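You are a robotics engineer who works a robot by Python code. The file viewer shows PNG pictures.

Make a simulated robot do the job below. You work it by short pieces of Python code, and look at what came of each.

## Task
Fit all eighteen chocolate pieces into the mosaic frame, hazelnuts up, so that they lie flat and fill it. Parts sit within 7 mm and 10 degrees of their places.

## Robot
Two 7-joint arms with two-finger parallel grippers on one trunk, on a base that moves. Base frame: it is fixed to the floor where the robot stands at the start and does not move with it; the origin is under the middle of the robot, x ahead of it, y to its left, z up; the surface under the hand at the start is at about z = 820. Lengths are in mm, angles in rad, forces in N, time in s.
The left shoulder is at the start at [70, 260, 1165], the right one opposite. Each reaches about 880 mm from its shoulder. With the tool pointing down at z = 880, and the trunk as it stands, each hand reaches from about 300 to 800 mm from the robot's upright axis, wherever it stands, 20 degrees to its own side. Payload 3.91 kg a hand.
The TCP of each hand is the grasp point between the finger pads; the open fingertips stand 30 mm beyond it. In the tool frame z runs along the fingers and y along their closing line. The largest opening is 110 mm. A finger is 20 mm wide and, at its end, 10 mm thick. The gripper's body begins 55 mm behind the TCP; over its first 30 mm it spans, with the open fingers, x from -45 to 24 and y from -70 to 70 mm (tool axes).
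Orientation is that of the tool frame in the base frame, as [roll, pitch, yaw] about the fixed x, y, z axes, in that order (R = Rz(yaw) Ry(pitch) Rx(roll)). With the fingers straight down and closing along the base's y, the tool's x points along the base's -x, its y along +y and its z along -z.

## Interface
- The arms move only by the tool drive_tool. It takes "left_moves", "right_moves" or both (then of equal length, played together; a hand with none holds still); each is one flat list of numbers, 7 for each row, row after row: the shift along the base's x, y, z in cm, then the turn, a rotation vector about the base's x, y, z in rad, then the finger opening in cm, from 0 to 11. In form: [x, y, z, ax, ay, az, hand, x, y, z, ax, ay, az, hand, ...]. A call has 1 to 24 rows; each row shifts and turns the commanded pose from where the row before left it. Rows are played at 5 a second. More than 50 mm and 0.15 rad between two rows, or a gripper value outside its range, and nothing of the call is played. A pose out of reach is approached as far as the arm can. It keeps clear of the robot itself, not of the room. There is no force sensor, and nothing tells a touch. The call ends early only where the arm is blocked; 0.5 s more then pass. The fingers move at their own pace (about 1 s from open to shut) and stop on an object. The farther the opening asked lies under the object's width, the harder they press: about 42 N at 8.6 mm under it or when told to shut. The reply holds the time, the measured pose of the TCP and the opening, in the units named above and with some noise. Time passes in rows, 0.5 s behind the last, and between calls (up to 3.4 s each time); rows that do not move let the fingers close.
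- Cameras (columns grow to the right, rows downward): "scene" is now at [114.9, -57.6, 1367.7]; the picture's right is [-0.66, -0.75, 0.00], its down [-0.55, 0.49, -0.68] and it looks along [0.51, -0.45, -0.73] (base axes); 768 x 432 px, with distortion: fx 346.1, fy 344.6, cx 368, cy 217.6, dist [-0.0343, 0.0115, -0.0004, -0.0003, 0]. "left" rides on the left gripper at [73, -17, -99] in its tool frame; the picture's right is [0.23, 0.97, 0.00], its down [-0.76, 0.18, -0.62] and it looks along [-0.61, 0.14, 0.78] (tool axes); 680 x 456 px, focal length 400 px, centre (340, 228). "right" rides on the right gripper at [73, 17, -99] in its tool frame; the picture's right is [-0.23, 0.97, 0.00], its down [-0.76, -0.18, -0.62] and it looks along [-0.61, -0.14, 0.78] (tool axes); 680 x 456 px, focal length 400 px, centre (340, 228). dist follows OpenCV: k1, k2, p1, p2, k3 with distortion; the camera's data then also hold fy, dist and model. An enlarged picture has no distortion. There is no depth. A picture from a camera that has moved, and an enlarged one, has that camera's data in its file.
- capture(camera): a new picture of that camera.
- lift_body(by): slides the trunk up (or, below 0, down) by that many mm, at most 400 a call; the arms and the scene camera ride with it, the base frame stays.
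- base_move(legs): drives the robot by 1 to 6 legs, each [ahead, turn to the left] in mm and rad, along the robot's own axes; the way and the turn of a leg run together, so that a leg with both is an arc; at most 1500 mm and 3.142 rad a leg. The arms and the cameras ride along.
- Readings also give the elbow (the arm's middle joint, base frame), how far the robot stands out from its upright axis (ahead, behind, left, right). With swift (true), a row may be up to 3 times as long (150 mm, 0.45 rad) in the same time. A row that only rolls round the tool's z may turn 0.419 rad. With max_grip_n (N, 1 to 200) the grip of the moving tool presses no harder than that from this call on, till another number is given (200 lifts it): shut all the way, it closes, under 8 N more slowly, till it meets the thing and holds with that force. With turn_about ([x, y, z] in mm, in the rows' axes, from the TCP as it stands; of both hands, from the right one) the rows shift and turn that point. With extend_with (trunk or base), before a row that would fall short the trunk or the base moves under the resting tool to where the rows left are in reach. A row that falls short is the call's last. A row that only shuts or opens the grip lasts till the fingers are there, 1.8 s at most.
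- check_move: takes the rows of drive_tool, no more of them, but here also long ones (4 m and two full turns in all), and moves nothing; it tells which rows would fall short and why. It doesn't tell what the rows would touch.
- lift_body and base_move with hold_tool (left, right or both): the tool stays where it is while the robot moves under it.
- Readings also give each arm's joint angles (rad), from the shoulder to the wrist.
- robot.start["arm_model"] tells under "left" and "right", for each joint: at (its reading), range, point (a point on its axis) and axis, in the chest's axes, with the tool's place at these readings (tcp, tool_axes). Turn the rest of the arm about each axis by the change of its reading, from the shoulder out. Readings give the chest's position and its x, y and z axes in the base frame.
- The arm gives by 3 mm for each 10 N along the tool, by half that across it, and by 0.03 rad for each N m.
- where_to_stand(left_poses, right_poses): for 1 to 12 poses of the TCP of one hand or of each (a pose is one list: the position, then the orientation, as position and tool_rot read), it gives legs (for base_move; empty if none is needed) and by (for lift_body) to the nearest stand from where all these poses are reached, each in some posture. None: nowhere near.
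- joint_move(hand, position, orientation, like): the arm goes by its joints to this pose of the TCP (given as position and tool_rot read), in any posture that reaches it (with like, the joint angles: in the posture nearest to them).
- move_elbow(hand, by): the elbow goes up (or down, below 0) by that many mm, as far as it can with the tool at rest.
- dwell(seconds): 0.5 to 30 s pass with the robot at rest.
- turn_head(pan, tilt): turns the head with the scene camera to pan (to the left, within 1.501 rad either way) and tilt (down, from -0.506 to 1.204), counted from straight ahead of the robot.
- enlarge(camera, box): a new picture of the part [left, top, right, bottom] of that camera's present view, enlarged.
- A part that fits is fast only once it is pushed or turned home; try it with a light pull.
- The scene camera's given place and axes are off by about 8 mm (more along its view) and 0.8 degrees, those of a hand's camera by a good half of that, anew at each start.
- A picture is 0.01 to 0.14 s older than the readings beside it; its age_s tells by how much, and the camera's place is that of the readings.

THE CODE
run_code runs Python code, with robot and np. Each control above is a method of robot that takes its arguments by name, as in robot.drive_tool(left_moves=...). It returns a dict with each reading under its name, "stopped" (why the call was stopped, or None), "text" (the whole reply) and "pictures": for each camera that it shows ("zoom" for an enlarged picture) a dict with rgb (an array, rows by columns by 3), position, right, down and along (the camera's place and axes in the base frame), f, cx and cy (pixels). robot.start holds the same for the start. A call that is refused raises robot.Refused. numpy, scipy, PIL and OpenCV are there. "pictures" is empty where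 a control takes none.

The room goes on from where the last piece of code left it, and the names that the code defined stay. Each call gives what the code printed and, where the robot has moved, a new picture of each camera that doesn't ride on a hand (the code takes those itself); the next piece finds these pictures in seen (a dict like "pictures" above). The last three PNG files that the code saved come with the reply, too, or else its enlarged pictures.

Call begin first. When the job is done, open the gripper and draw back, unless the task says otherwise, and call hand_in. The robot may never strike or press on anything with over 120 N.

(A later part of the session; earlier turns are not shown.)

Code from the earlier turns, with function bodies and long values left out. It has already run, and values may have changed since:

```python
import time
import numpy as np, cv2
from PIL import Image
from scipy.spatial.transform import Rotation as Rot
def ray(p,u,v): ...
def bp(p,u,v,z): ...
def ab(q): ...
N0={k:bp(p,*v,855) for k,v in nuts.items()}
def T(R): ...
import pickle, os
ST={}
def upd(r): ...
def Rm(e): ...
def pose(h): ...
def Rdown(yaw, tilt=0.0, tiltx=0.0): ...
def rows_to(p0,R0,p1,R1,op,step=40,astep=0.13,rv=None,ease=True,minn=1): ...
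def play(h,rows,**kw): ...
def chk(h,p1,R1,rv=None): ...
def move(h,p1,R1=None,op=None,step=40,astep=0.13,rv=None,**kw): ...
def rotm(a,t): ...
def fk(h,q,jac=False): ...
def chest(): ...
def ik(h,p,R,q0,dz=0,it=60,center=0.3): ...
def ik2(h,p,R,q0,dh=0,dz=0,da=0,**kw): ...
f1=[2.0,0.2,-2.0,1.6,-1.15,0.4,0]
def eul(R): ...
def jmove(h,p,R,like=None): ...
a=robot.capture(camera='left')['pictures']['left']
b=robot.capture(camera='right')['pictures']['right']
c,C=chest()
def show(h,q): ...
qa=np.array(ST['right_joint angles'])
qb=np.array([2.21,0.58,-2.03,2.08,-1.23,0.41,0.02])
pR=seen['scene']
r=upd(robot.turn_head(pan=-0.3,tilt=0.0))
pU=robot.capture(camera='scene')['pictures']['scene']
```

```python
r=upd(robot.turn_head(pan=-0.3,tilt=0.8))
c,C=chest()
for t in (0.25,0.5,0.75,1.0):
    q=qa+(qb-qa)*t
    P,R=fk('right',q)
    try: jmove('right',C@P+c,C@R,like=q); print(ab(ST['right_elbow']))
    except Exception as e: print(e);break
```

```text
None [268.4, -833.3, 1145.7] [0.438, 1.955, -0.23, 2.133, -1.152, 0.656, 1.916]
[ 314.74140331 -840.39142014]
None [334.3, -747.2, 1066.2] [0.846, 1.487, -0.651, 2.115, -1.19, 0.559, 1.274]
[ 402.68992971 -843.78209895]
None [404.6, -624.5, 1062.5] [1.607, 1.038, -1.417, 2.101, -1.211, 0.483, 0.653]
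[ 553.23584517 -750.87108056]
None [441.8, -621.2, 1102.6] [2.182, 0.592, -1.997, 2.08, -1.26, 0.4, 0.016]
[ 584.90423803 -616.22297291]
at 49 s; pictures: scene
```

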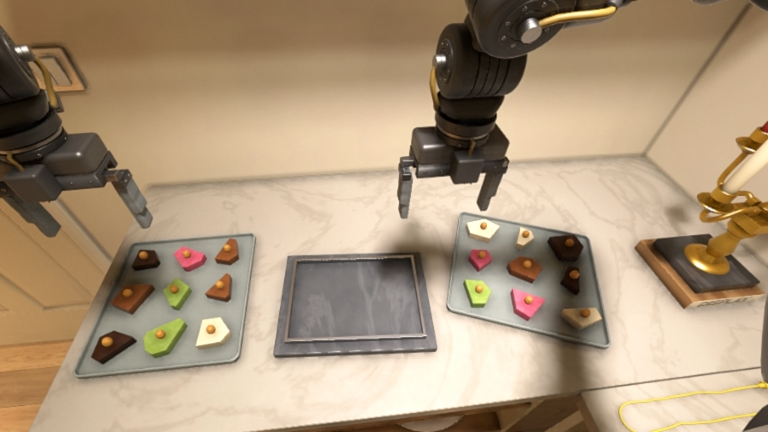

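```python
CAM0={}
for h,s in(('right',1),('left',-1)):
    rt=np.array([-0.23*s,0.97,0]);dn=np.array([-0.76,-0.18*s,-0.62]);al=np.array([-0.61,-0.14*s,0.78])
    U,_,Vt=np.linalg.svd(np.array([rt,dn,al]).T);CAM0[h]=(np.array([73,17*s,-99.]),U@Vt)
def viewpose(h,target,dist,yaw,tilt,uv=(340,110),tiltx=0):
    R=Rdown(yaw,tilt,tiltx);t,Rc=CAM0[h]
    d=np.array([(uv[0]-340)/400,(uv[1]-228)/400,1]);d/=np.linalg.norm(d)
    cam=np.array(target)-R@Rc@d*dist
    return cam-R@t,R
def safe_move(h,p,R,**kw):
    c=chk(h,p,R,rv=kw.get('rv'))
    if 'fall short' in c['text']:
        print('SKIP',np.round(p),c['text'][:200]); return None
    return move(h,p,R,**kw)
def snap(h):
    r=upd(robot.capture(camera=h)); p=r['pictures'][h]; p['tcp']=pose(h); p['h']=h; p['q']=ST[h+'_joint angles']; p['base']=ST['robot x, y, heading']; return p
def zoom(h,box):
    r=robot.enlarge(camera=h,box=[int(round(x)) for x in box]); p=r['pictures']['zoom']; p['box']=box; p['h']=h
    if h!='scene': p['tcp']=pose(h)
    return p
TB=np.array([376,-853,845.]);TA=np.array([682,-196,845.]);TF=np.array([500,-510,835.])
p,R=viewpose('right',TB,330,np.pi,0.3); print(p)
r=safe_move('right',p,R); print(r['text'])
v=snap('right'); Image.fromarray(v['rgb']).save('v.png')
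print({k:x for k,x in v.items() if k!='rgb'})
z=zoom('right',[280,70,400,150]); print({k:x for k,x in z.items() if k!='rgb'},z['rgb'].shape)
Image.fromarray(z['rgb']).save('z.png')
```

```text
[ 358.12844635 -858.08755106 1056.66395585]
clock: 50.9
left_position: [619.6, -180.0, 1120.6]
left_tool_rot: [-3.14, 0.0, -0.359]
left_opening: 110.1
left_joint angles: [2.201, 0.442, -2.135, 1.716, -1.227, 0.517, -0.51]
left_elbow: [486.4, 20.0, 1427.8]
right_position: [356.2, -858.0, 1054.6]
right_tool_rot: [-3.14, -0.304, -0.358]
right_opening: 109.8
right_joint angles: [2.302, 1.325, -2.159, 2.162, -1.403, -0.035, -0.632]
right_elbow: [71.5, -933.9, 1300.7]
right joints allow a turn about the tool's z of: [3.491, -2.269]
trunk travel left (down, up): [-745.0, 195.0]
robot x, y, heading: [40.2, -288.3, -0.216]
stands out: [643.0, 284.0, 476.0, 697.0]
chest position: [40.6, -289.9, 1235.6]
chest axes: [[0.9762, -0.2169, -0.0001], [0.2169, 0.9762, 0.0001], [0.0001, -0.0001, 1.0]]
head pan, tilt: [-0.302, 0.798]
{'position': array([ 390.1, -888.3, 1169.9]), 'right': array([-0.5419, -0.8375, -0.0704]), 'down': array([-0.7944,  0.483 ,  0.3682]), 'along': array([-0.2745,  0.2554, -0.9271]), 'f': 399.7, 'cx': 340.0, 'cy': 228.0, 'age_s': 0.035, 'tcp': (array([ 356.2, -858. , 1054.6]), array([[ 0.89365339, -0.34995477,  0.28091864],
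       [-0.33433468, -0.93676536, -0.10339716],
       [ 0.29933918, -0.00151962, -0.95414556]])), 'h': 'right', 'q': [2.302, 1.325, -2.159, 2.162, -1.403, -0.035, -0.632], 'base': [40.2, -288.3, -0.216]}
{'position': array([ 390.1, -888.3, 1169.9]), 'right': array([-0.5419, -0.8375, -0.0704]), 'down': array([-0.7944,  0.483 ,  0.3682]), 'along': array([-0.2745,  0.2554, -0.9271]), 'f': 2265.1, 'cx': 340.0, 'cy': 896.7, 'age_s': 0.035, 'box': [280, 70, 400, 150], 'h': 'right', 'tcp': (array([ 356.2, -858. , 1054.6]), array([[ 0.89365339, -0.34995477,  0.28091864],
       [-0.33433468, -0.93676536, -0.10339716],
       [ 0.29933918, -0.00151962, -0.95414556]]))} (456, 680, 3)
at 51 s; pictures: scene, v.png, z.png
```

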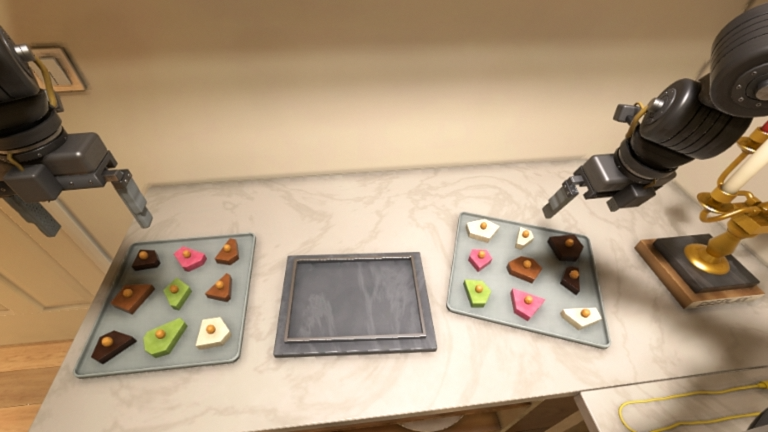

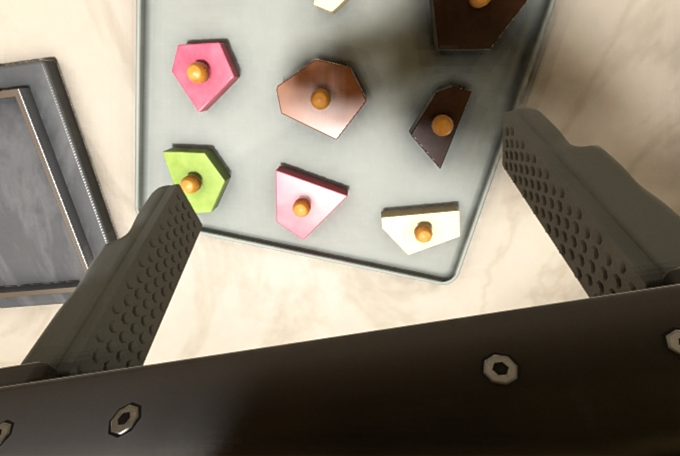

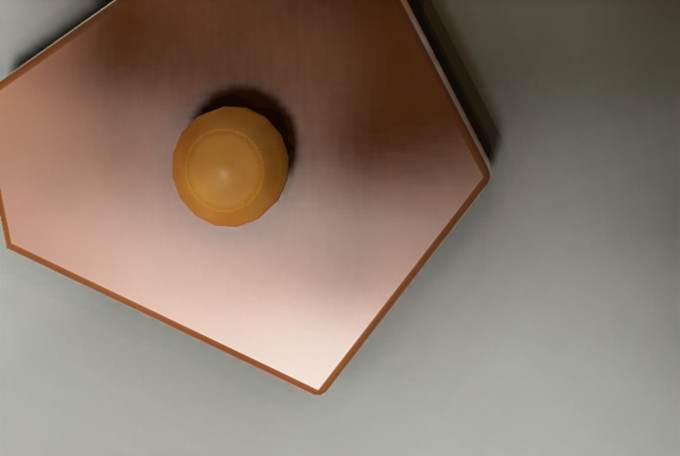

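```python
def proj(p,X):
    X=np.asarray(X,float)-p['position']
    z=X@p['along']
    return np.stack([p['cx']+p['f']*(X@p['right'])/z, p['cy']+p.get('fy',p['f'])*(X@p['down'])/z],-1)
CAND=np.array([214,-1167.])
def clear_ok(h,p,R):
    q,e,m,el=ik(h,p,R,ST[h+'_joint angles'],it=25,center=0.1)
    c,C=chest();P,RR,J,pt=fk(h,q,True);pt=pt@C.T+c
    pts=np.vstack([np.linspace(pt[3],pt[4],6),pt[5],pt[6],p,p+R@[100,0,-99]])
    d=np.linalg.norm(pts[:,:2]-CAND,axis=1).min()
    w=max(ab(x)[0] for x in pts if x[2]>1380) if (pts[:,2]>1380).any() else 0
    return d>200 and w<790,(round(d),round(w),round(float(m),2),round(float(e),3))
def zoom_at(h,v,X,half_mm):
    uv=proj(v,X); d=(np.array(X)-v['position'])@v['along']; hh=max(38,half_mm*400/d); hw=hh*680/456
    l=np.clip(uv[0]-hw,0,680-2*hw);t=np.clip(uv[1]-hh,0,456-2*hh)
    return zoom(h,[l,t,l+2*hw,t+2*hh])
def over(h,X,height,yaw,tilt):
    R=Rdown(yaw,tilt);t,Rc=CAM0[h]
    return np.array(X)+[0,0,height]-R@t,R
VIEWS=[];TOP={}
def sheet(ims,nc,name,sc=1.0):
    ims=[cv2.resize(i,None,fx=sc,fy=sc,interpolation=cv2.INTER_AREA) if sc!=1 else i for i in ims]
    while len(ims)%nc: ims.append(np.zeros_like(ims[0]))
    Image.fromarray(np.vstack([np.hstack(ims[i:i+nc]) for i in range(0,len(ims),nc)])).save(name)
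for k,yaw in zip(['B5','B4','B7','B8','B9','B6','B3','B2','B1'],[0,0.5,0.9,0.4,-0.4,-0.8,-0.5,0,0.4]):
    X=np.r_[N0[k][:2],845]
    p,R=over('right',X,250,np.pi+yaw,0.4)
    ok,inf=clear_ok('right',p,R)
    print(k,p.round(),ok,inf)
```

```text
B5 [ 355. -827.  975.] True (267, 0, 0.23, 0.0)
B4 [ 412. -776.  975.] True (252, 0, 0.34, 0.0)
B7 [ 350. -724.  975.] True (261, 0, 0.13, 0.0)
B8 [ 284. -773.  975.] True (308, 0, 0.0, 0.046)
B9 [ 229. -827.  975.] True (308, 0, 0.0, 0.204)
B6 [ 313. -884.  975.] True (261, 0, 0.0, 0.01)
B3 [ 366. -954.  975.] True (249, 0, 0.19, 0.0)
B2 [ 415. -893.  975.] True (254, 0, 0.34, 0.0)
B1 [ 477. -835.  975.] True (251, 0, 0.44, 0.0)
at 51 s; pictures: none, as the robot has not moved
```

```python
def best_over(h,X,yaws,height=250,tilt=0.36):
    out=[]
    for yaw in yaws:
        p,R=over(h,X,height,np.pi+yaw,tilt)
        ok,inf=clear_ok(h,p,R)
        out.append((yaw,ok,inf))
    return out
for k in ['B8','B9','B6','B7']:
    print(k,best_over('right',np.r_[N0[k][:2],845],[-2.2,-1.6,-1,0,1,1.6,2.2]))
```

```text
B8 [(-2.2, True, (311, 0, 0.06, 0.0)), (-1.6, True, (323, 0, 0.07, 0.0)), (-1, True, (314, 0, 0.02, 0.0)), (0, True, (262, 0, 0.0, 0.18)), (1, True, (302, 0, 0.18, 0.0)), (1.6, True, (267, 0, 0.18, 0.0)), (2.2, True, (253, 0, 0.0, 0.05))]
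B9 [(-2.2, True, (263, 0, 0.0, 0.003)), (-1.6, True, (263, 0, 0.0, 0.003)), (-1, True, (260, 0, 0.0, 0.071)), (0, True, (319, 0, 0.0, 0.07)), (1, True, (270, 0, 0.16, 0.0)), (1.6, True, (219, 0, 0.0, 0.002)), (2.2, True, (208, 0, 0.0, 0.383))]
B6 [(-2.2, True, (236, 0, 0.0, 0.001)), (-1.6, True, (242, 0, 0.0, 0.001)), (-1, True, (256, 0, 0.0, 0.006)), (0, True, (285, 0, 0.16, 0.0)), (1, True, (202, 0, 0.16, 0.0)), (1.6, np.False_, (166, 0, 0.03, 0.0)), (2.2, True, (209, 0, 0.0, 0.512))]
B7 [(-2.2, True, (390, 0, 0.1, 0.0)), (-1.6, True, (407, 0, 0.13, 0.0)), (-1, True, (400, 0, 0.14, 0.0)), (0, True, (291, 0, 0.0, 0.057)), (1, True, (261, 0, 0.16, 0.0)), (1.6, True, (256, 0, 0.35, 0.0)), (2.2, True, (256, 0, 0.19, 0.0))]
at 51 s; pictures: none, as the robot has not moved
```

```python
def collect(h,items,tilt=0.36,height=250):
    for k,yaw in items:
        X=np.r_[N0[k][:2],845]
        p,R=over(h,X,height,np.pi+yaw,tilt)
        r=safe_move(h,p,R)
        if r is None: continue
        upd(robot.dwell(seconds=0.6))
        v=snap(h);v['name']=k;VIEWS.append(v)
        TOP[k]=zoom_at(h,v,X,55)
        print(k,ST[h+'_joint angles'],ab(ST[h+'_elbow']).round())
collect('right',[('B5',0),('B6',0),('B3',-0.5),('B2',0),('B1',0.4),('B4',0.8),('B7',1.5),('B8',1.1),('B9',1.0)])
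sheet([TOP[k]['rgb'] for k in sorted(TOP)],3,'top.png',0.75)
sheet([v['rgb'] for v in VIEWS],3,'views.png',0.6)
```

```text
B5 [2.077, 1.318, -2.218, 2.286, -1.199, -0.325, -0.534] [ 458. -821.]
B6 [2.15, 1.656, -2.119, 2.232, -1.347, -0.251, -0.88] [ 352. -862.]
B3 [2.018, 1.349, -2.142, 1.894, -1.264, -0.281, -0.431] [ 451. -823.]
B2 [1.951, 1.272, -2.101, 1.925, -1.119, -0.206, -0.819] [ 474. -812.]
B1 [1.883, 1.114, -2.056, 1.843, -1.014, -0.077, -1.124] [ 522. -773.]
B4 [1.948, 1.244, -2.093, 2.084, -1.016, -0.035, -1.426] [ 482. -804.]
B7 [1.92, 1.271, -2.072, 2.159, -1.059, 0.161, -2.044] [ 475. -810.]
B8 [1.983, 1.627, -2.005, 2.281, -1.225, 0.08, -1.871] [ 363. -856.]
B9 [1.749, 1.874, -1.709, 2.194, -1.319, 0.154, -2.087] [ 267. -866.]
at 69 s; pictures: scene, top.png, views.png
```

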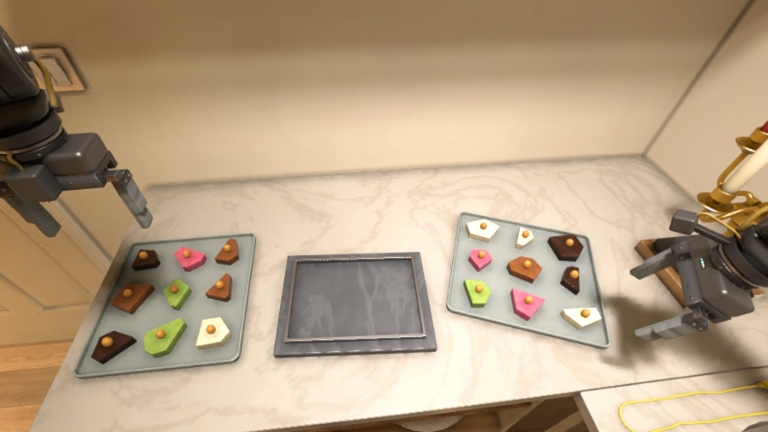

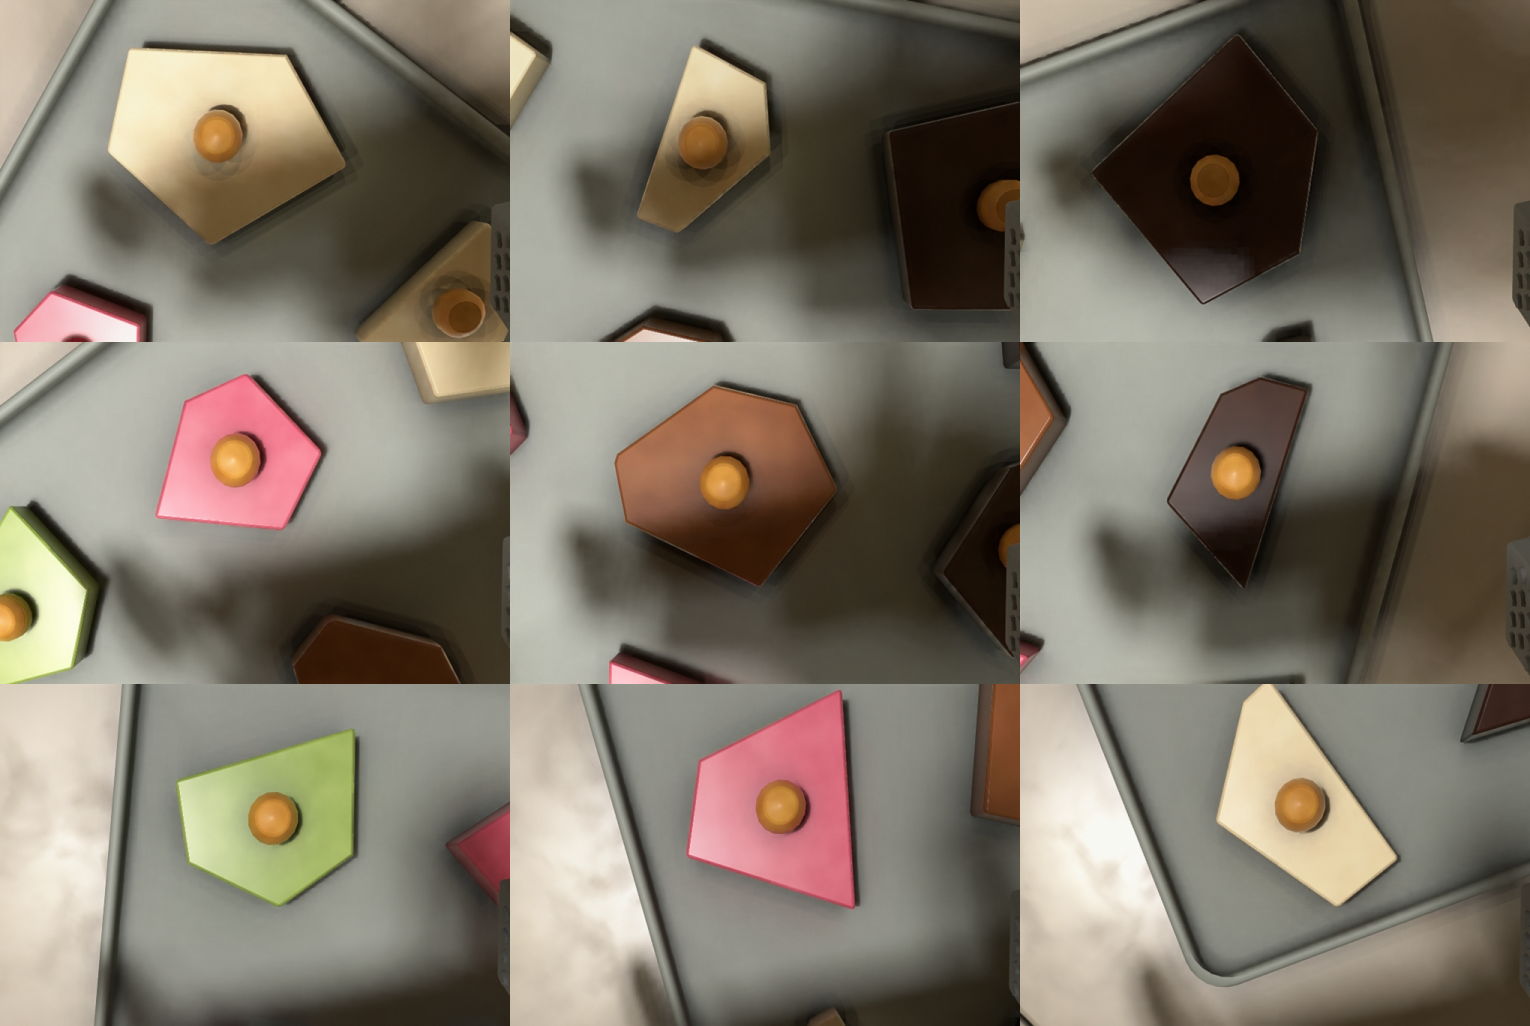

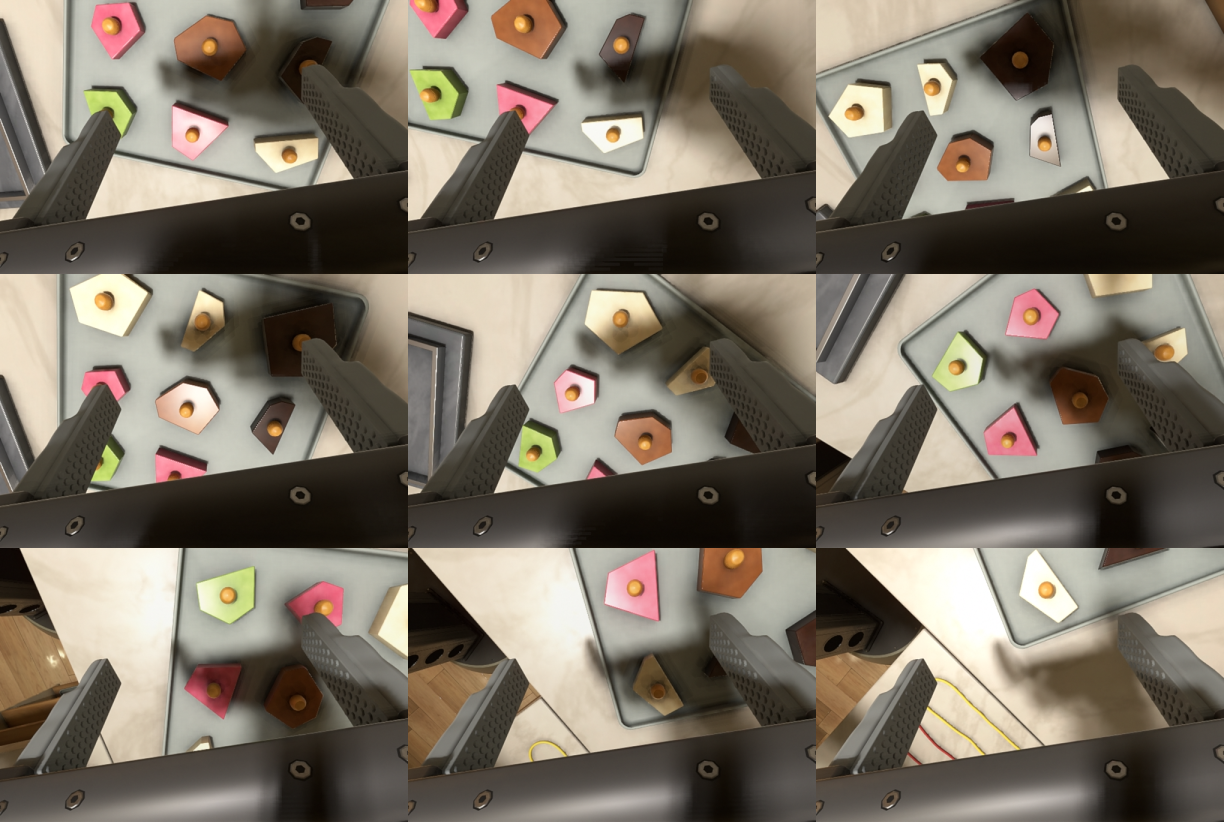

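```python
def gmask(h):
    m=np.zeros((456,680),np.uint8)
    for poly in ([(180,183),(203,220),(145,368),(23,368),(98,243),(133,220),(156,188)],[(501,111),(530,106),(570,141),(600,145),(680,222),(680,292),(588,299),(500,165)],[(0,384),(680,280),(680,456),(0,456)]):
        cv2.fillPoly(m,[np.array(poly,np.int32)],1)
    m=cv2.dilate(m,np.ones((9,9),np.uint8))
    return m if h=='right' else m[:,::-1].copy()
GM={h:gmask(h) for h in('left','right')}
def vis(v,X,margin=10):
    u=proj(v,X)
    return ((np.array(X)-v['position'])@v['along']>50) and margin<u[0]<680-margin and margin<u[1]<456-margin and not GM[v['h']][int(u[1]),int(u[0])]
FCOR=[np.array(x,float) for x in [(642,-436,845),(524,-668,845),(358,-578,845),(477,-356,845)]]
FPTS=FCOR+[(FCOR[i]+FCOR[(i+1)%4])/2 for i in range(4)]
def fullview(h,name):
    upd(robot.dwell(seconds=0.6))
    v=snap(h);v['name']=name;v['zooms']={}
    for k in N0:
        X=np.r_[N0[k][:2],848]
        if vis(v,X) and np.linalg.norm(X-v['position'])<480: v['zooms'][k]=zoom_at(h,v,X,50)
    for i,X in enumerate(FPTS):
        if vis(v,X) and np.linalg.norm(X-v['position'])<480: v['zooms']['F%d'%i]=zoom_at(h,v,X,50)
    VIEWS.append(v); print(name,list(v['zooms']),ST[h+'_joint angles'])
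    return v
for v in VIEWS: v['zooms']={v['name']:TOP[v['name']]}
def views(h,lst):
    for i,(X,dist,yaw,tilt,uv) in enumerate(lst):
        p,R=viewpose(h,X,dist,np.pi+yaw,tilt,uv)
        ok,inf=clear_ok(h,p,R)
        if not ok or p[2]<925 or inf[3]>0.003: print('no',i,p.round(),inf); continue
        r=safe_move(h,p,R)
        if r is not None: fullview(h,'%s%d'%(h[0],len(VIEWS)))
t0=time.time()
views('right',[(TB,330,1.0,0.1,(350,150)),(TB,330,0,0,(350,150)),(TB,300,-0.8,-0.1,(350,170)),(TB,340,-1.6,0,(350,150)),(TB,300,-0.3,-0.25,(350,190)),
 ((TB+TF)/2,340,0,0.1,(350,130))])
print(time.time()-t0)
```

```text
move err right [-2.7  1.3 -1.2] [ 0.003 -0.    -0.004]
r9 ['B2', 'B3', 'B4', 'B5', 'B6', 'B7', 'B8', 'B9'] [2.014, 1.054, -1.981, 1.813, -1.398, 0.216, -1.684]
r10 ['B2', 'B3', 'B4', 'B5', 'B6', 'B7', 'B8', 'B9', 'F1', 'F5'] [2.054, 0.939, -2.189, 1.499, -1.377, 0.284, -0.929]
move err right [1.2 3.2 0.3] [ 0.003 -0.006 -0.005]
r11 ['B1', 'B2', 'B4', 'B5', 'B6', 'B7', 'B8', 'F5'] [1.958, 1.045, -2.173, 1.353, -1.384, 0.34, -0.363]
no 3 [ 335. -925. 1047.] (171, 0, 0.0, 0.025)
r12 ['B1', 'B2', 'B3', 'B4', 'B5', 'B6', 'B7', 'B8', 'B9', 'F1'] [1.756, 0.613, -2.508, 0.724, -1.356, 0.836, -1.114]
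r13 ['B4', 'B5', 'B7', 'F1', 'F2', 'F4', 'F5', 'F7'] [2.096, 0.695, -2.108, 1.923, -1.236, 0.211, -0.253]
48.12267208099365
at 82 s; pictures: scene, 161_zoom.png, 162_zoom.png, 163_zoom.png
```

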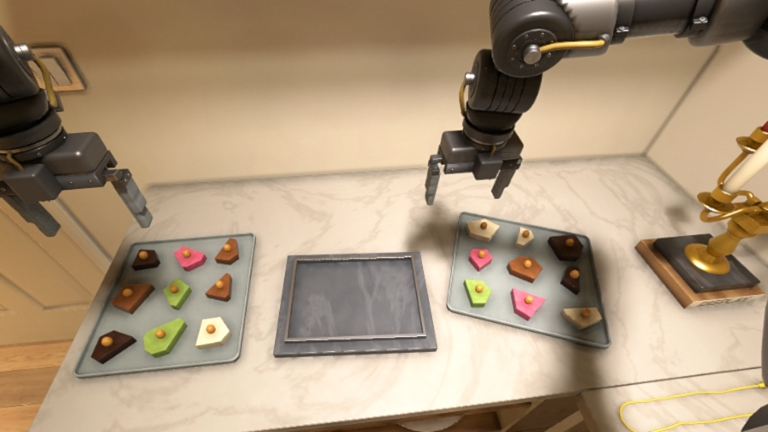

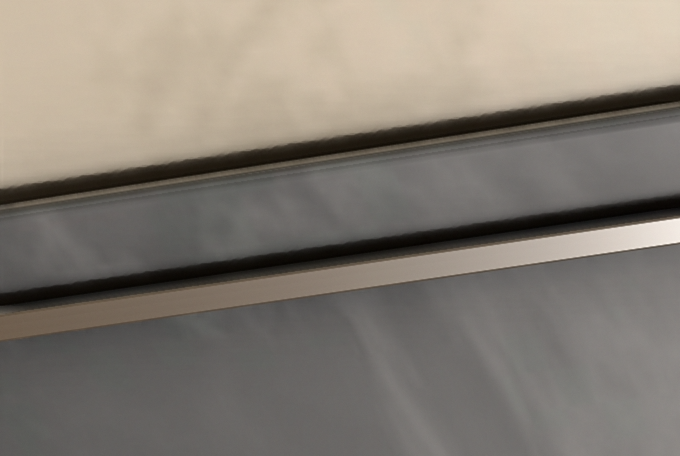

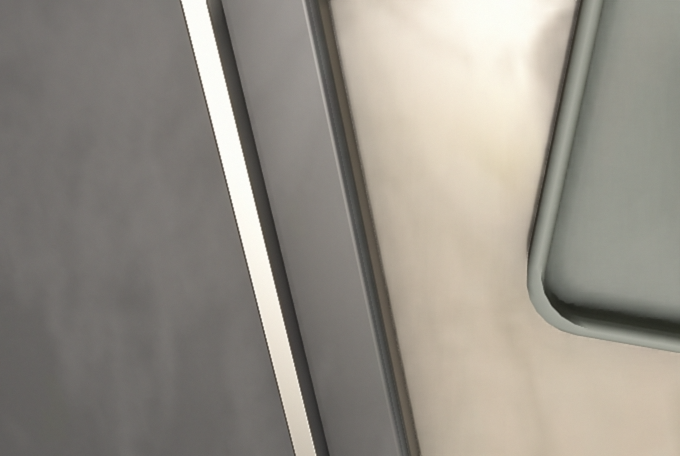

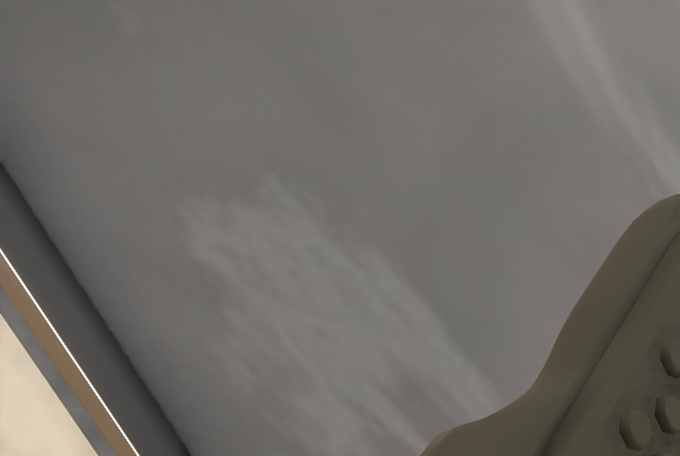

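```python
t0=time.time()
views('right',[(TF,340,0,0.4,(350,130)),(TF,330,0,0,(350,130)),(TF,320,1.0,0.2,(350,130)),(TF,330,1.9,0.1,(350,130)),(TF,320,-0.9,0.2,(350,130)),(TF,330,-1.8,0.1,(350,130))])
move('right',[400,-720,1060],Rdown(np.pi))
print(time.time()-t0)
for k in ['A1','A2','A3','A4','A5','A6','A7','A8','A9']:
    print(k,[(y,i[2:]) for y,ok,i in best_over('left',np.r_[N0[k][:2],845],[-1.5,-1,-0.5,0,0.5,1],tilt=0.42) if ok])
sheet([v['rgb'] for v in VIEWS[-6:]],3,'views.png',0.7)
```

```text
move err right [-3.8  0.7 -0.3] [ 0.002  0.002 -0.004]
r14 ['A6', 'A9', 'F0', 'F2', 'F3', 'F6', 'F7'] [2.103, 0.199, -1.995, 2.224, -1.222, -0.105, 0.536]
move err right [2.2 0.3 2.9] [-0.004  0.     0.006]
r15 ['A6', 'A9', 'F0', 'F2', 'F3', 'F6', 'F7'] [1.976, 0.222, -2.054, 1.578, -1.18, 0.389, -0.099]
r16 ['F2', 'F3', 'F4', 'F5', 'F6'] [2.039, 0.311, -2.086, 1.93, -0.925, 0.157, -0.822]
r17 ['F1', 'F2', 'F4', 'F5', 'F6'] [2.093, 0.173, -2.143, 1.841, -0.878, 0.391, -1.658]
move err right [ 4.5  0.  -0.7] [-0.002  0.009  0.002]
r18 ['A6', 'F2', 'F3', 'F4', 'F6', 'F7'] [2.042, 0.168, -2.073, 1.864, -1.232, 0.248, 1.073]
r19 ['F0', 'F3', 'F4', 'F6', 'F7'] [2.042, 0.29, -2.019, 1.946, -1.227, 0.346, 1.958]
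49.763795614242554
A1 [(-1.5, (0.04, 0.0)), (-1, (0.44, 0.0)), (-0.5, (0.58, 0.0)), (0, (0.51, 0.0)), (0.5, (0.35, 0.0)), (1, (0.2, 0.0))]
A2 [(-1.5, (0.28, 0.0)), (-1, (0.53, 0.0)), (-0.5, (0.59, 0.0)), (0, (0.46, 0.0)), (0.5, (0.31, 0.0)), (1, (0.17, 0.0))]
A3 [(-1.5, (0.38, 0.0)), (-1, (0.57, 0.0)), (-0.5, (0.57, 0.0)), (0, (0.43, 0.0)), (0.5, (0.28, 0.0)), (1, (0.13, 0.0))]
A4 [(-1.5, (0.32, 0.0)), (-1, (0.53, 0.0)), (-0.5, (0.56, 0.0)), (0, (0.44, 0.0)), (0.5, (0.29, 0.0)), (1, (0.19, 0.0))]
A5 [(-1.5, (0.45, 0.0)), (-1, (0.59, 0.0)), (-0.5, (0.54, 0.0)), (0, (0.4, 0.0)), (0.5, (0.27, 0.0)), (1, (0.18, 0.0))]
A6 [(-1.5, (0.53, 0.0)), (-1, (0.61, 0.0)), (-0.5, (0.52, 0.0)), (0, (0.37, 0.0)), (0.5, (0.25, 0.0)), (1, (0.17, 0.0))]
A7 [(-1.5, (0.45, 0.0)), (-1, (0.52, 0.0)), (-0.5, (0.4, 0.0)), (0, (0.31, 0.0)), (0.5, (0.22, 0.0)), (1, (0.16, 0.0))]
A8 [(-1.5, (0.54, 0.0)), (-1, (0.43, 0.0)), (-0.5, (0.28, 0.0)), (0, (0.24, 0.0)), (0.5, (0.23, 0.0)), (1, (0.18, 0.0))]
A9 [(-1.5, (0.52, 0.0)), (-1, (0.34, 0.0)), (-0.5, (0.23, 0.0)), (0, (0.23, 0.0)), (0.5, (0.23, 0.0)), (1, (0.19, 0.0))]
at 104 s; pictures: scene, views.png
```

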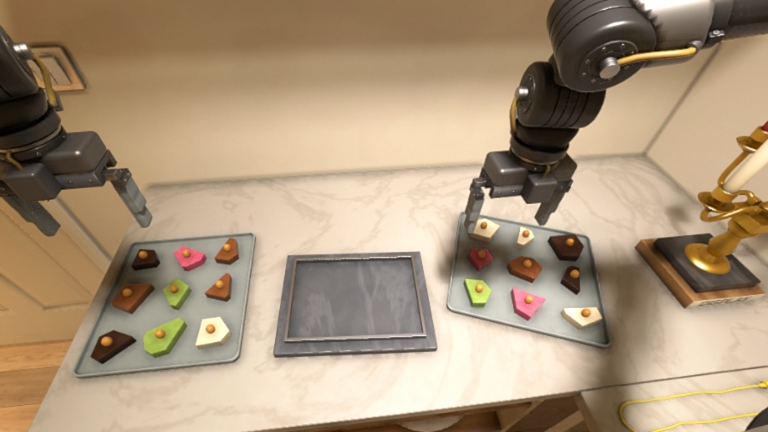

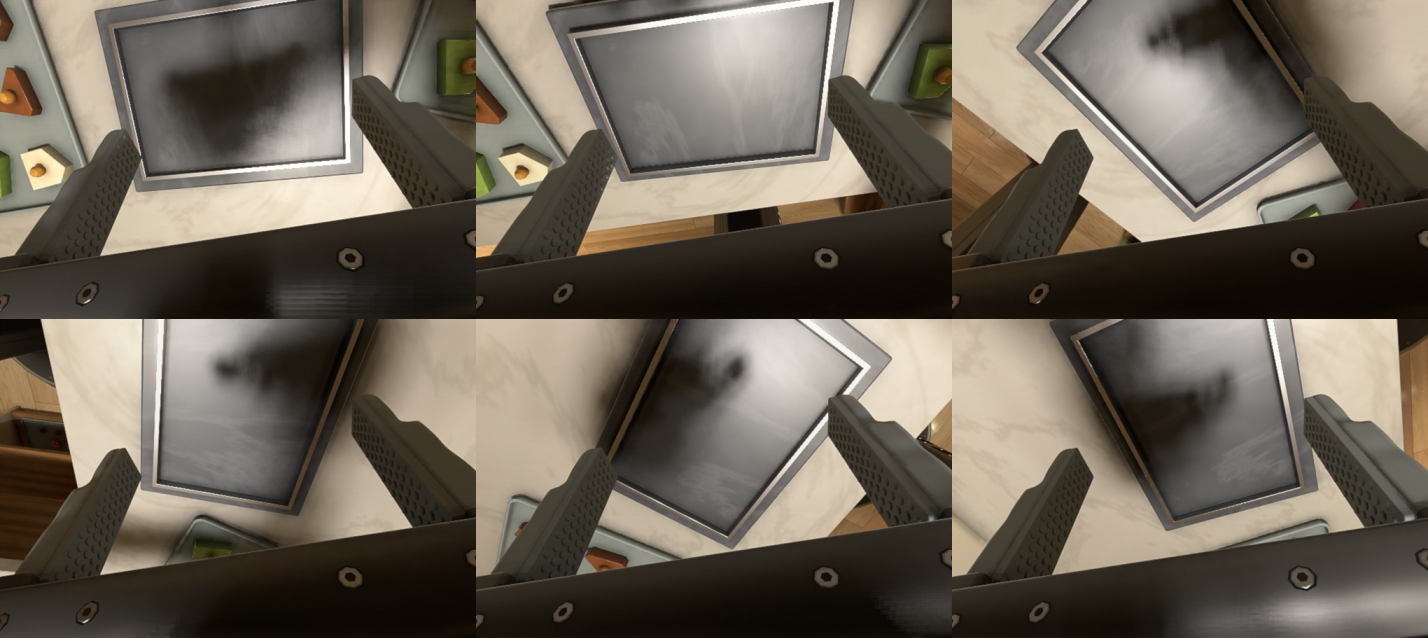

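```python
def collect(h,items,tilt=0.42,height=250):
    for k,yaw in items:
        X=np.r_[N0[k][:2],845]
        p,R=over(h,X,height,np.pi+yaw,tilt)
        r=safe_move(h,p,R)
        if r is None: continue
        upd(robot.dwell(seconds=0.6))
        v=snap(h);v['name']=k;VIEWS.append(v)
        TOP[k]=zoom_at(h,v,X,58);v['zooms']={k:TOP[k]}
        print(k,(pose(h)[0]-p).round(1),ST[h+'_joint angles'])
collect('left',[('A5',0),('A4',0.4),('A1',0),('A2',-0.5),('A3',-1.0),('A6',-1.4),('A9',-1.4),('A8',-1.2),('A7',-0.7)])
sheet([TOP[k]['rgb'] for k in sorted(TOP) if k[0]=='A'],3,'top.png',0.75)
views('left',[(TA,330,-1.5,0.1,(330,150)),(TA,330,0,0.05,(330,150)),(TA,320,0.8,0.1,(330,150)),(TA,300,-0.7,-0.1,(330,180)),((TA+TF)/2,340,-0.5,0.2,(330,130)),(TF,330,-1.0,0.3,(330,130)),(TF,330,0,0.45,(330,130))])
```

```text
move err left [-3.3 -1.1  0.6] [ 0.002  0.001 -0.002]
A5 [-3.  -0.9  0.3] [1.899, 0.515, -2.169, 1.927, -0.927, -0.267, -0.367]
move err left [ 3.2 -0.3 -2.7] [-0.004 -0.002 -0.002]
A4 [ 3.6 -0.5 -2.2] [1.874, 0.592, -2.149, 1.794, -1.059, -0.258, -0.147]
A1 [-1.9 -0.1  0.1] [1.82, 0.538, -2.15, 1.426, -0.846, -0.019, -0.784]
A2 [-1.4 -0.   0.9] [1.838, 0.496, -2.176, 1.508, -0.716, 0.094, -1.138]
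A3 [ 2.5 -0.6  1.4] [1.819, 0.36, -2.201, 1.368, -0.635, 0.354, -1.541]
A6 [0.9 0.3 0.7] [1.861, 0.504, -2.182, 1.646, -0.679, 0.367, -1.871]
move err left [-4.3  2.6 -0. ] [-0.004  0.003 -0.006]
A9 [-4.1  2.7 -0.4] [1.923, 0.688, -2.199, 2.058, -0.682, 0.157, -1.772]
move err left [ 2.7 -1.7 -0.9] [0.002 0.001 0.001]
A8 [ 2.7 -2.1 -0.9] [1.911, 0.878, -2.168, 2.004, -0.775, 0.162, -1.791]
A7 [0.8 0.3 1.1] [1.899, 1.1, -2.114, 2.047, -0.864, -0.012, -1.496]
move err left [ 0.7 -0.4 -3.9] [ 0.006  0.002 -0.   ]
l29 ['A1', 'A2', 'A4', 'A5', 'A6', 'A7', 'A8', 'A9'] [1.97, 0.274, -2.159, 1.379, -1.082, 0.517, -2.082]
move err left [-2.7  0.5  3. ] [-0.003 -0.001 -0.003]
l30 ['A2', 'A3', 'A4', 'A5', 'A6', 'A7', 'A8', 'A9', 'F0', 'F3'] [1.878, 0.229, -2.108, 0.991, -1.293, 0.475, -0.951]
l31 ['A2', 'A3', 'A4', 'A5', 'A6', 'A8', 'A9', 'F0'] [1.92, 0.358, -2.126, 1.246, -1.267, 0.344, -0.047]
move err left [ 0.9 -2.3  2.3] [-0.003  0.     0.002]
l32 ['A2', 'A4', 'A5', 'A6', 'A7', 'A8', 'F3'] [1.759, -0.138, -2.546, 0.606, -1.189, 0.909, -1.623]
move err left [-2.9  0.4 -1.4] [-0.     0.     0.001]
l33 ['A2', 'A6', 'A8', 'A9', 'F3', 'F7'] [1.909, 0.166, -1.845, 1.569, -1.208, 0.195, -0.778]
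l34 ['F2', 'F3', 'F4', 'F5', 'F6', 'F7'] [1.871, -0.112, -1.782, 1.522, -1.077, 0.157, -1.007]
l35 ['B4', 'B7', 'B8', 'F1', 'F2', 'F5', 'F6', 'F7'] [1.988, -0.29, -1.833, 1.724, -1.271, -0.093, 0.298]
at 142 s; pictures: scene, top.png
```

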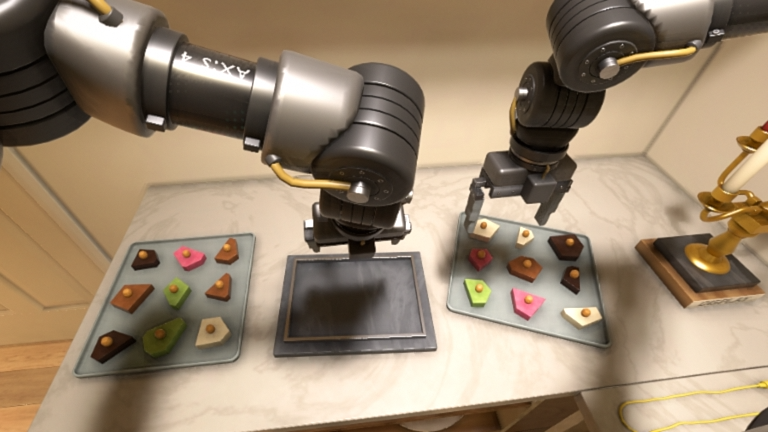

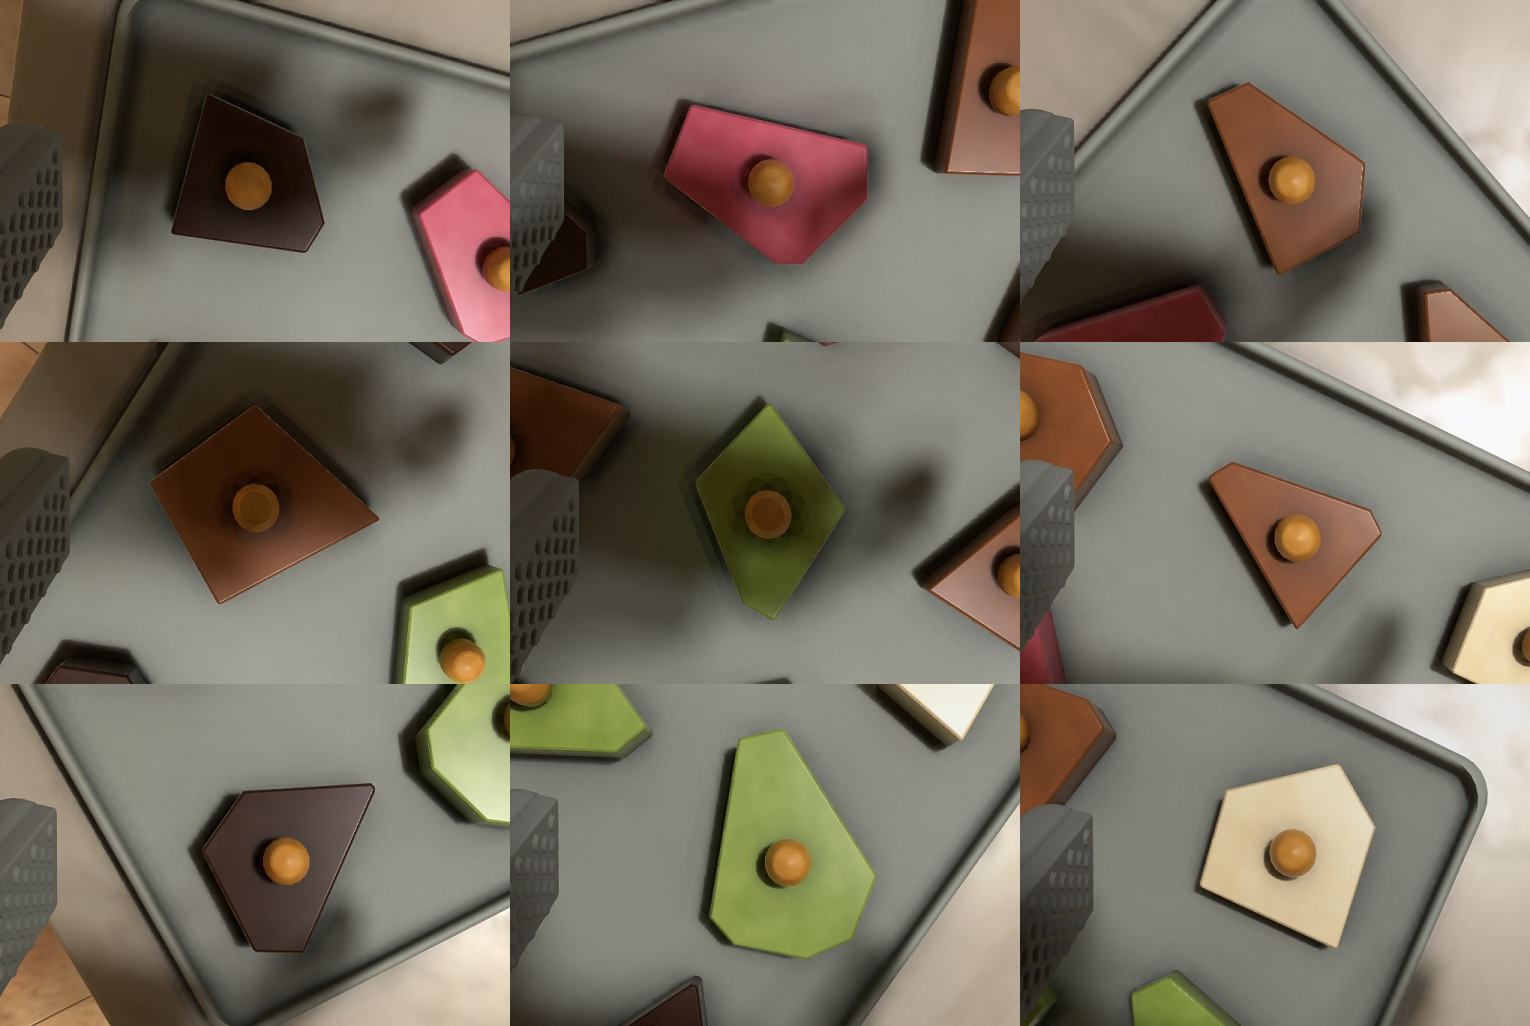

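```python
move('left',[620,-180,1060],Rdown(np.pi))
pickle.dump((VIEWS,TOP),open('views.pkl','wb'))
VN={v['name']:v for v in VIEWS}
z1=zoom_at('scene',robot.capture(camera='scene')['pictures']['scene'],np.r_[N0['B1'][:2],848],40)
sheet([VN['r12']['zooms']['B8']['rgb'],VN['r12']['zooms']['B7']['rgb'],VN['l32']['zooms']['A8']['rgb'],VN['l32']['zooms']['A7']['rgb']],2,'obl.png')
sheet([VN['r15']['zooms']['F0']['rgb'],VN['r15']['zooms']['F2']['rgb'],VN['r14']['zooms']['F3']['rgb'],VN['r17']['zooms']['F1']['rgb']],2,'fr.png')
```

```text
at 145 s; pictures: scene, obl.png, fr.png
```

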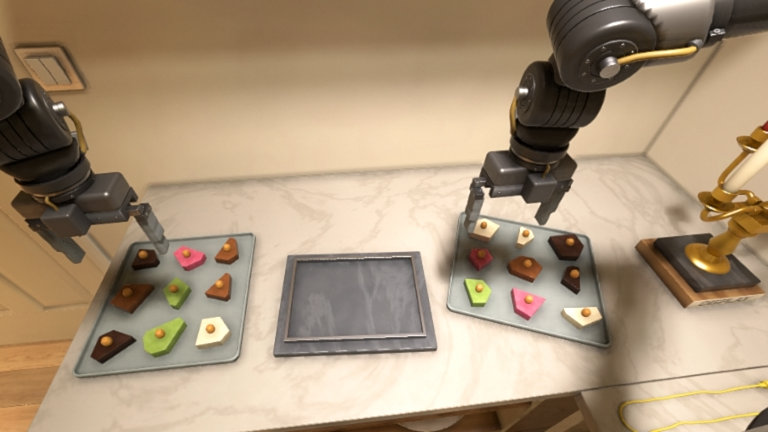

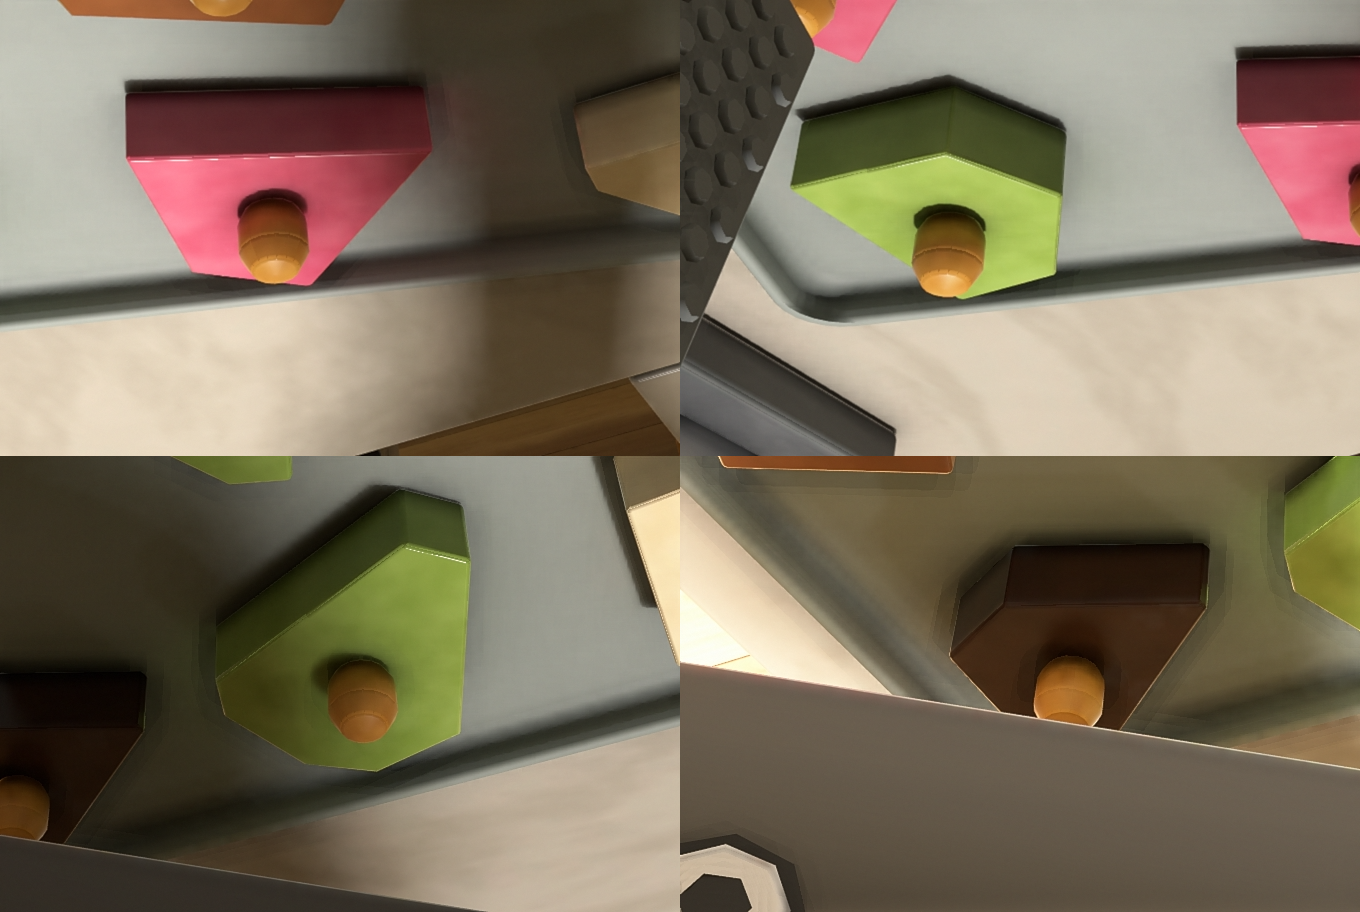

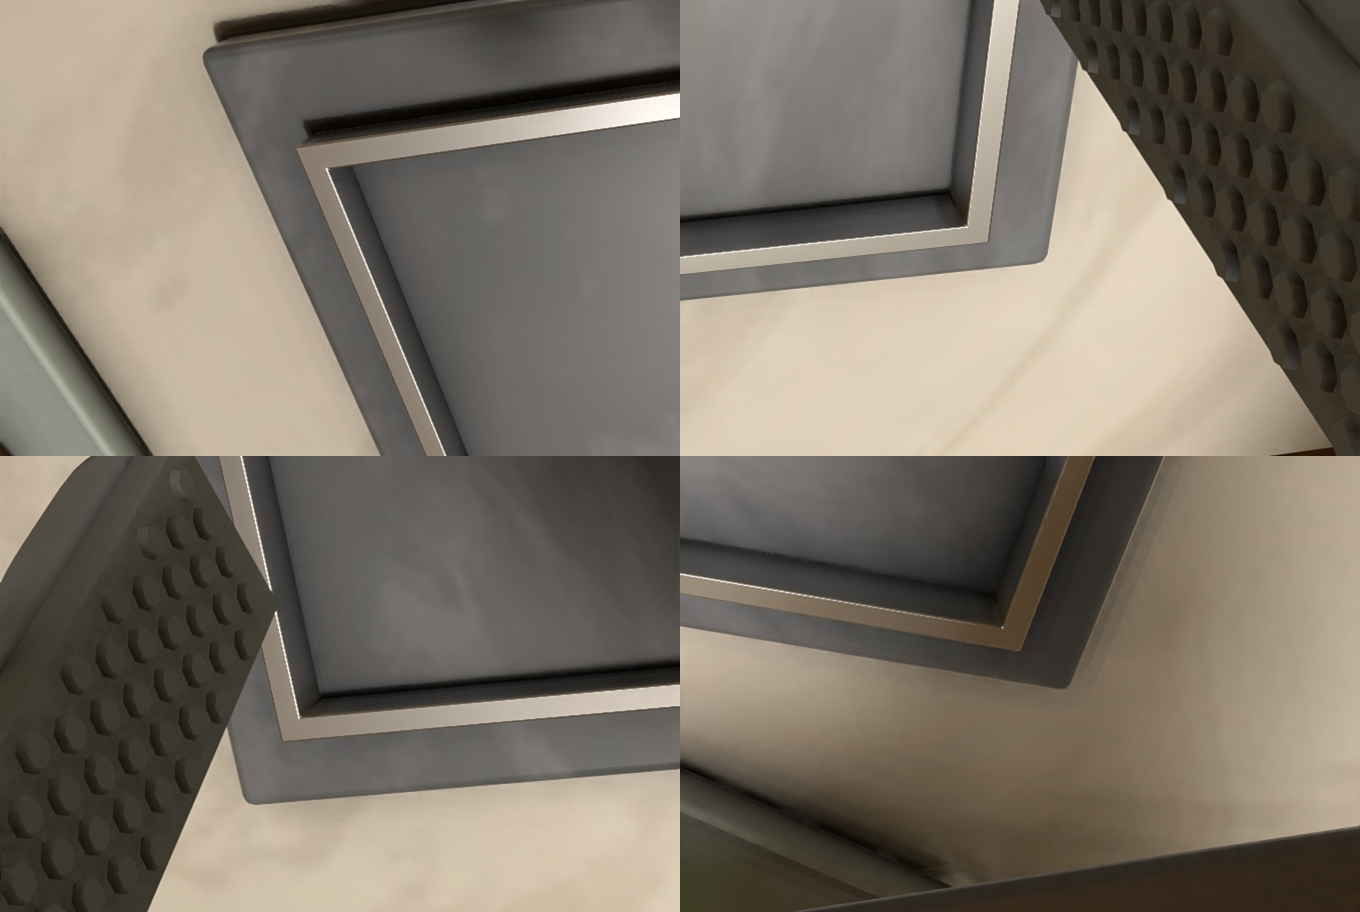

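```python
def camRt(p): 
    R=np.array([p['right'],p['down'],p['along']]).T; U,_,Vt=np.linalg.svd(R); return U@Vt,np.array(p['position'],float)
for h in('right','left'):
    L=[]
    for v in VIEWS:
        if v['h']!=h: continue
        Rc,tc=camRt(v);P,R=v['tcp']
        L.append(np.r_[R.T@(tc-P),Rot.from_matrix(R.T@Rc@CAM0[h][1].T).as_rotvec()*1000])
    L=np.array(L);print(h,L.mean(0).round(2),L.std(0).round(2),VIEWS[-1]['f'],VIEWS[0]['f'])
PIX={'B1':([(129,49),(288,55),(346,165),(211,245),(107,150)],(217,136)),
'B2':([(694,46),(766,84),(770,154),(678,233),(637,216)],(702,142)),
'B3':([(1238,34),(1317,130),(1300,254),(1203,304),(1092,172)],(1214,180)),
'B4':([(186,401),(248,374),(322,452),(284,530),(156,517)],(235,460)),
'B5':([(716,386),(797,405),(837,488),(761,586),(626,521),(615,457)],(724,482)),
'B6':([(1220,394),(1261,377),(1307,391),(1245,589),(1167,501)],(1235,472)),
'B7':([(177,782),(354,729),(354,856),(280,906),(189,862)],(273,818)),
'B8':([(700,761),(841,689),(855,909),(687,856)],(780,806)),
'B9':([(1244,701),(1267,679),(1398,858),(1338,907),(1216,821)],(1300,805)),
'A1':([(207,95),(303,138),(324,223),(306,252),(172,233)],(248,186)),
'A2':([(692,104),(867,145),(867,200),(803,264),(778,263),(665,175)],(771,182)),
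'A3':([(1208,101),(1248,82),(1364,162),(1360,233),(1280,274)],(1291,180)),
'A4':([(255,404),(379,519),(219,604),(151,482)],(255,508)),
'A5':([(769,403),(845,509),(773,619),(744,603),(696,482)],(767,514)),
'A6':([(1209,476),(1232,462),(1370,510),(1382,534),(1297,628)],(1297,538)),
'A7':([(244,792),(376,783),(304,952),(255,951),(203,849)],(286,861)),
'A8':([(740,739),(783,729),(875,876),(852,939),(808,958),(733,944),(710,917)],(787,862)),
'A9':([(1226,790),(1339,764),(1375,827),(1337,948),(1200,888)],(1292,853))}
def area(P): return 0.5*np.sum(P[:,0]*np.roll(P[:,1],-1)-P[:,1]*np.roll(P[:,0],-1))
def cent(P):
    c=P[:,0]*np.roll(P[:,1],-1)-P[:,1]*np.roll(P[:,0],-1)
    return ((P+np.roll(P,-1,0))*c[:,None]).sum(0)/(3*c.sum())
POLY={};NUT={};PXZ={}
for k,(pl,n) in PIX.items():
    i=int(k[1])-1;o=np.array([i%3*510,i//3*342])
    px=(np.array(pl)[::-1]-o+0.5)/0.75;PXZ[k]=px
    POLY[k]=np.array([bp(TOP[k],*u,843)[:2] for u in px]);NUT[k]=bp(TOP[k],*((np.array(n)-o+0.5)/0.75),853)[:2]
    print(k,round(area(POLY[k])),(NUT[k]-cent(POLY[k])).round(1),np.linalg.norm(np.roll(POLY[k],-1,0)-POLY[k],axis=1).round(1))
print(sum(area(P) for P in POLY.values()))
```

```text
right [ 73.61  17.52 -98.7    1.44   1.12  -2.06] [0.75 0.71 0.86 1.36 1.12 0.85] 399.7 399.7
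left [ 73.44 -16.88 -98.98  -1.9    0.86   1.84] [0.84 1.   0.82 1.02 1.41 1.21] 399.7 399.7
B1 3038 [0.2 0.1] [45.7 50.1 37.8 49.7 30.8]
B2 1410 [ 0.6 -0.1] [14.8 39.1 20.8 25.1 54.8]
B3 3626 [0.4 0.1] [57.  37.1 39.1 37.8 63. ]
B4 1636 [0.1 0.3] [42.1 26.  32.6 20.6 36. ]
B5 2753 [0.4 0.1] [19.8 49.4 38.6 27.7 25.7 38.2]
B6 1521 [0.3 0. ] [38.3 63.  14.9 13.5 36. ]
B7 2072 [0.1 0.5] [33.2 28.  37.  56.5 24.5]
B8 2277 [0.2 0.3] [57.8 64.8 47.  28.7]
B9 1914 [ 0.3 -0.1] [48.3 23.9 67.2  9.1 35.5]
A1 1829 [0.  0.4] [47.  11.9 29.4 34.5 47.1]
A2 2369 [0.4 0.4] [48.4  8.9 31.7 18.5 60.3 25. ]
A3 1927 [0.6 0.4] [31.9 24.3 46.6 14.7 62.2]
A4 2650 [-0.5  0.3] [46.2 63.6 56.1 43.2]
A5 1957 [-0.1  0.5] [43.1 11.6 45.6 42.  35.4]
A6 1608 [0.5 0.3] [44.4  9.2 49.2  9.  59.1]
A7 2109 [0.2 0. ] [38.7 17.4 62.4 44.8 23.4]
A8 2884 [ 0.5 -0.2] [12.2 27.  17.1 23.3 56.8 14.5 59. ]
A9 2389 [0.4 0.1] [51.4 43.3 23.5 38.6 33.4]
39967.42949191713
at 145 s; pictures: none, as the robot has not moved
```

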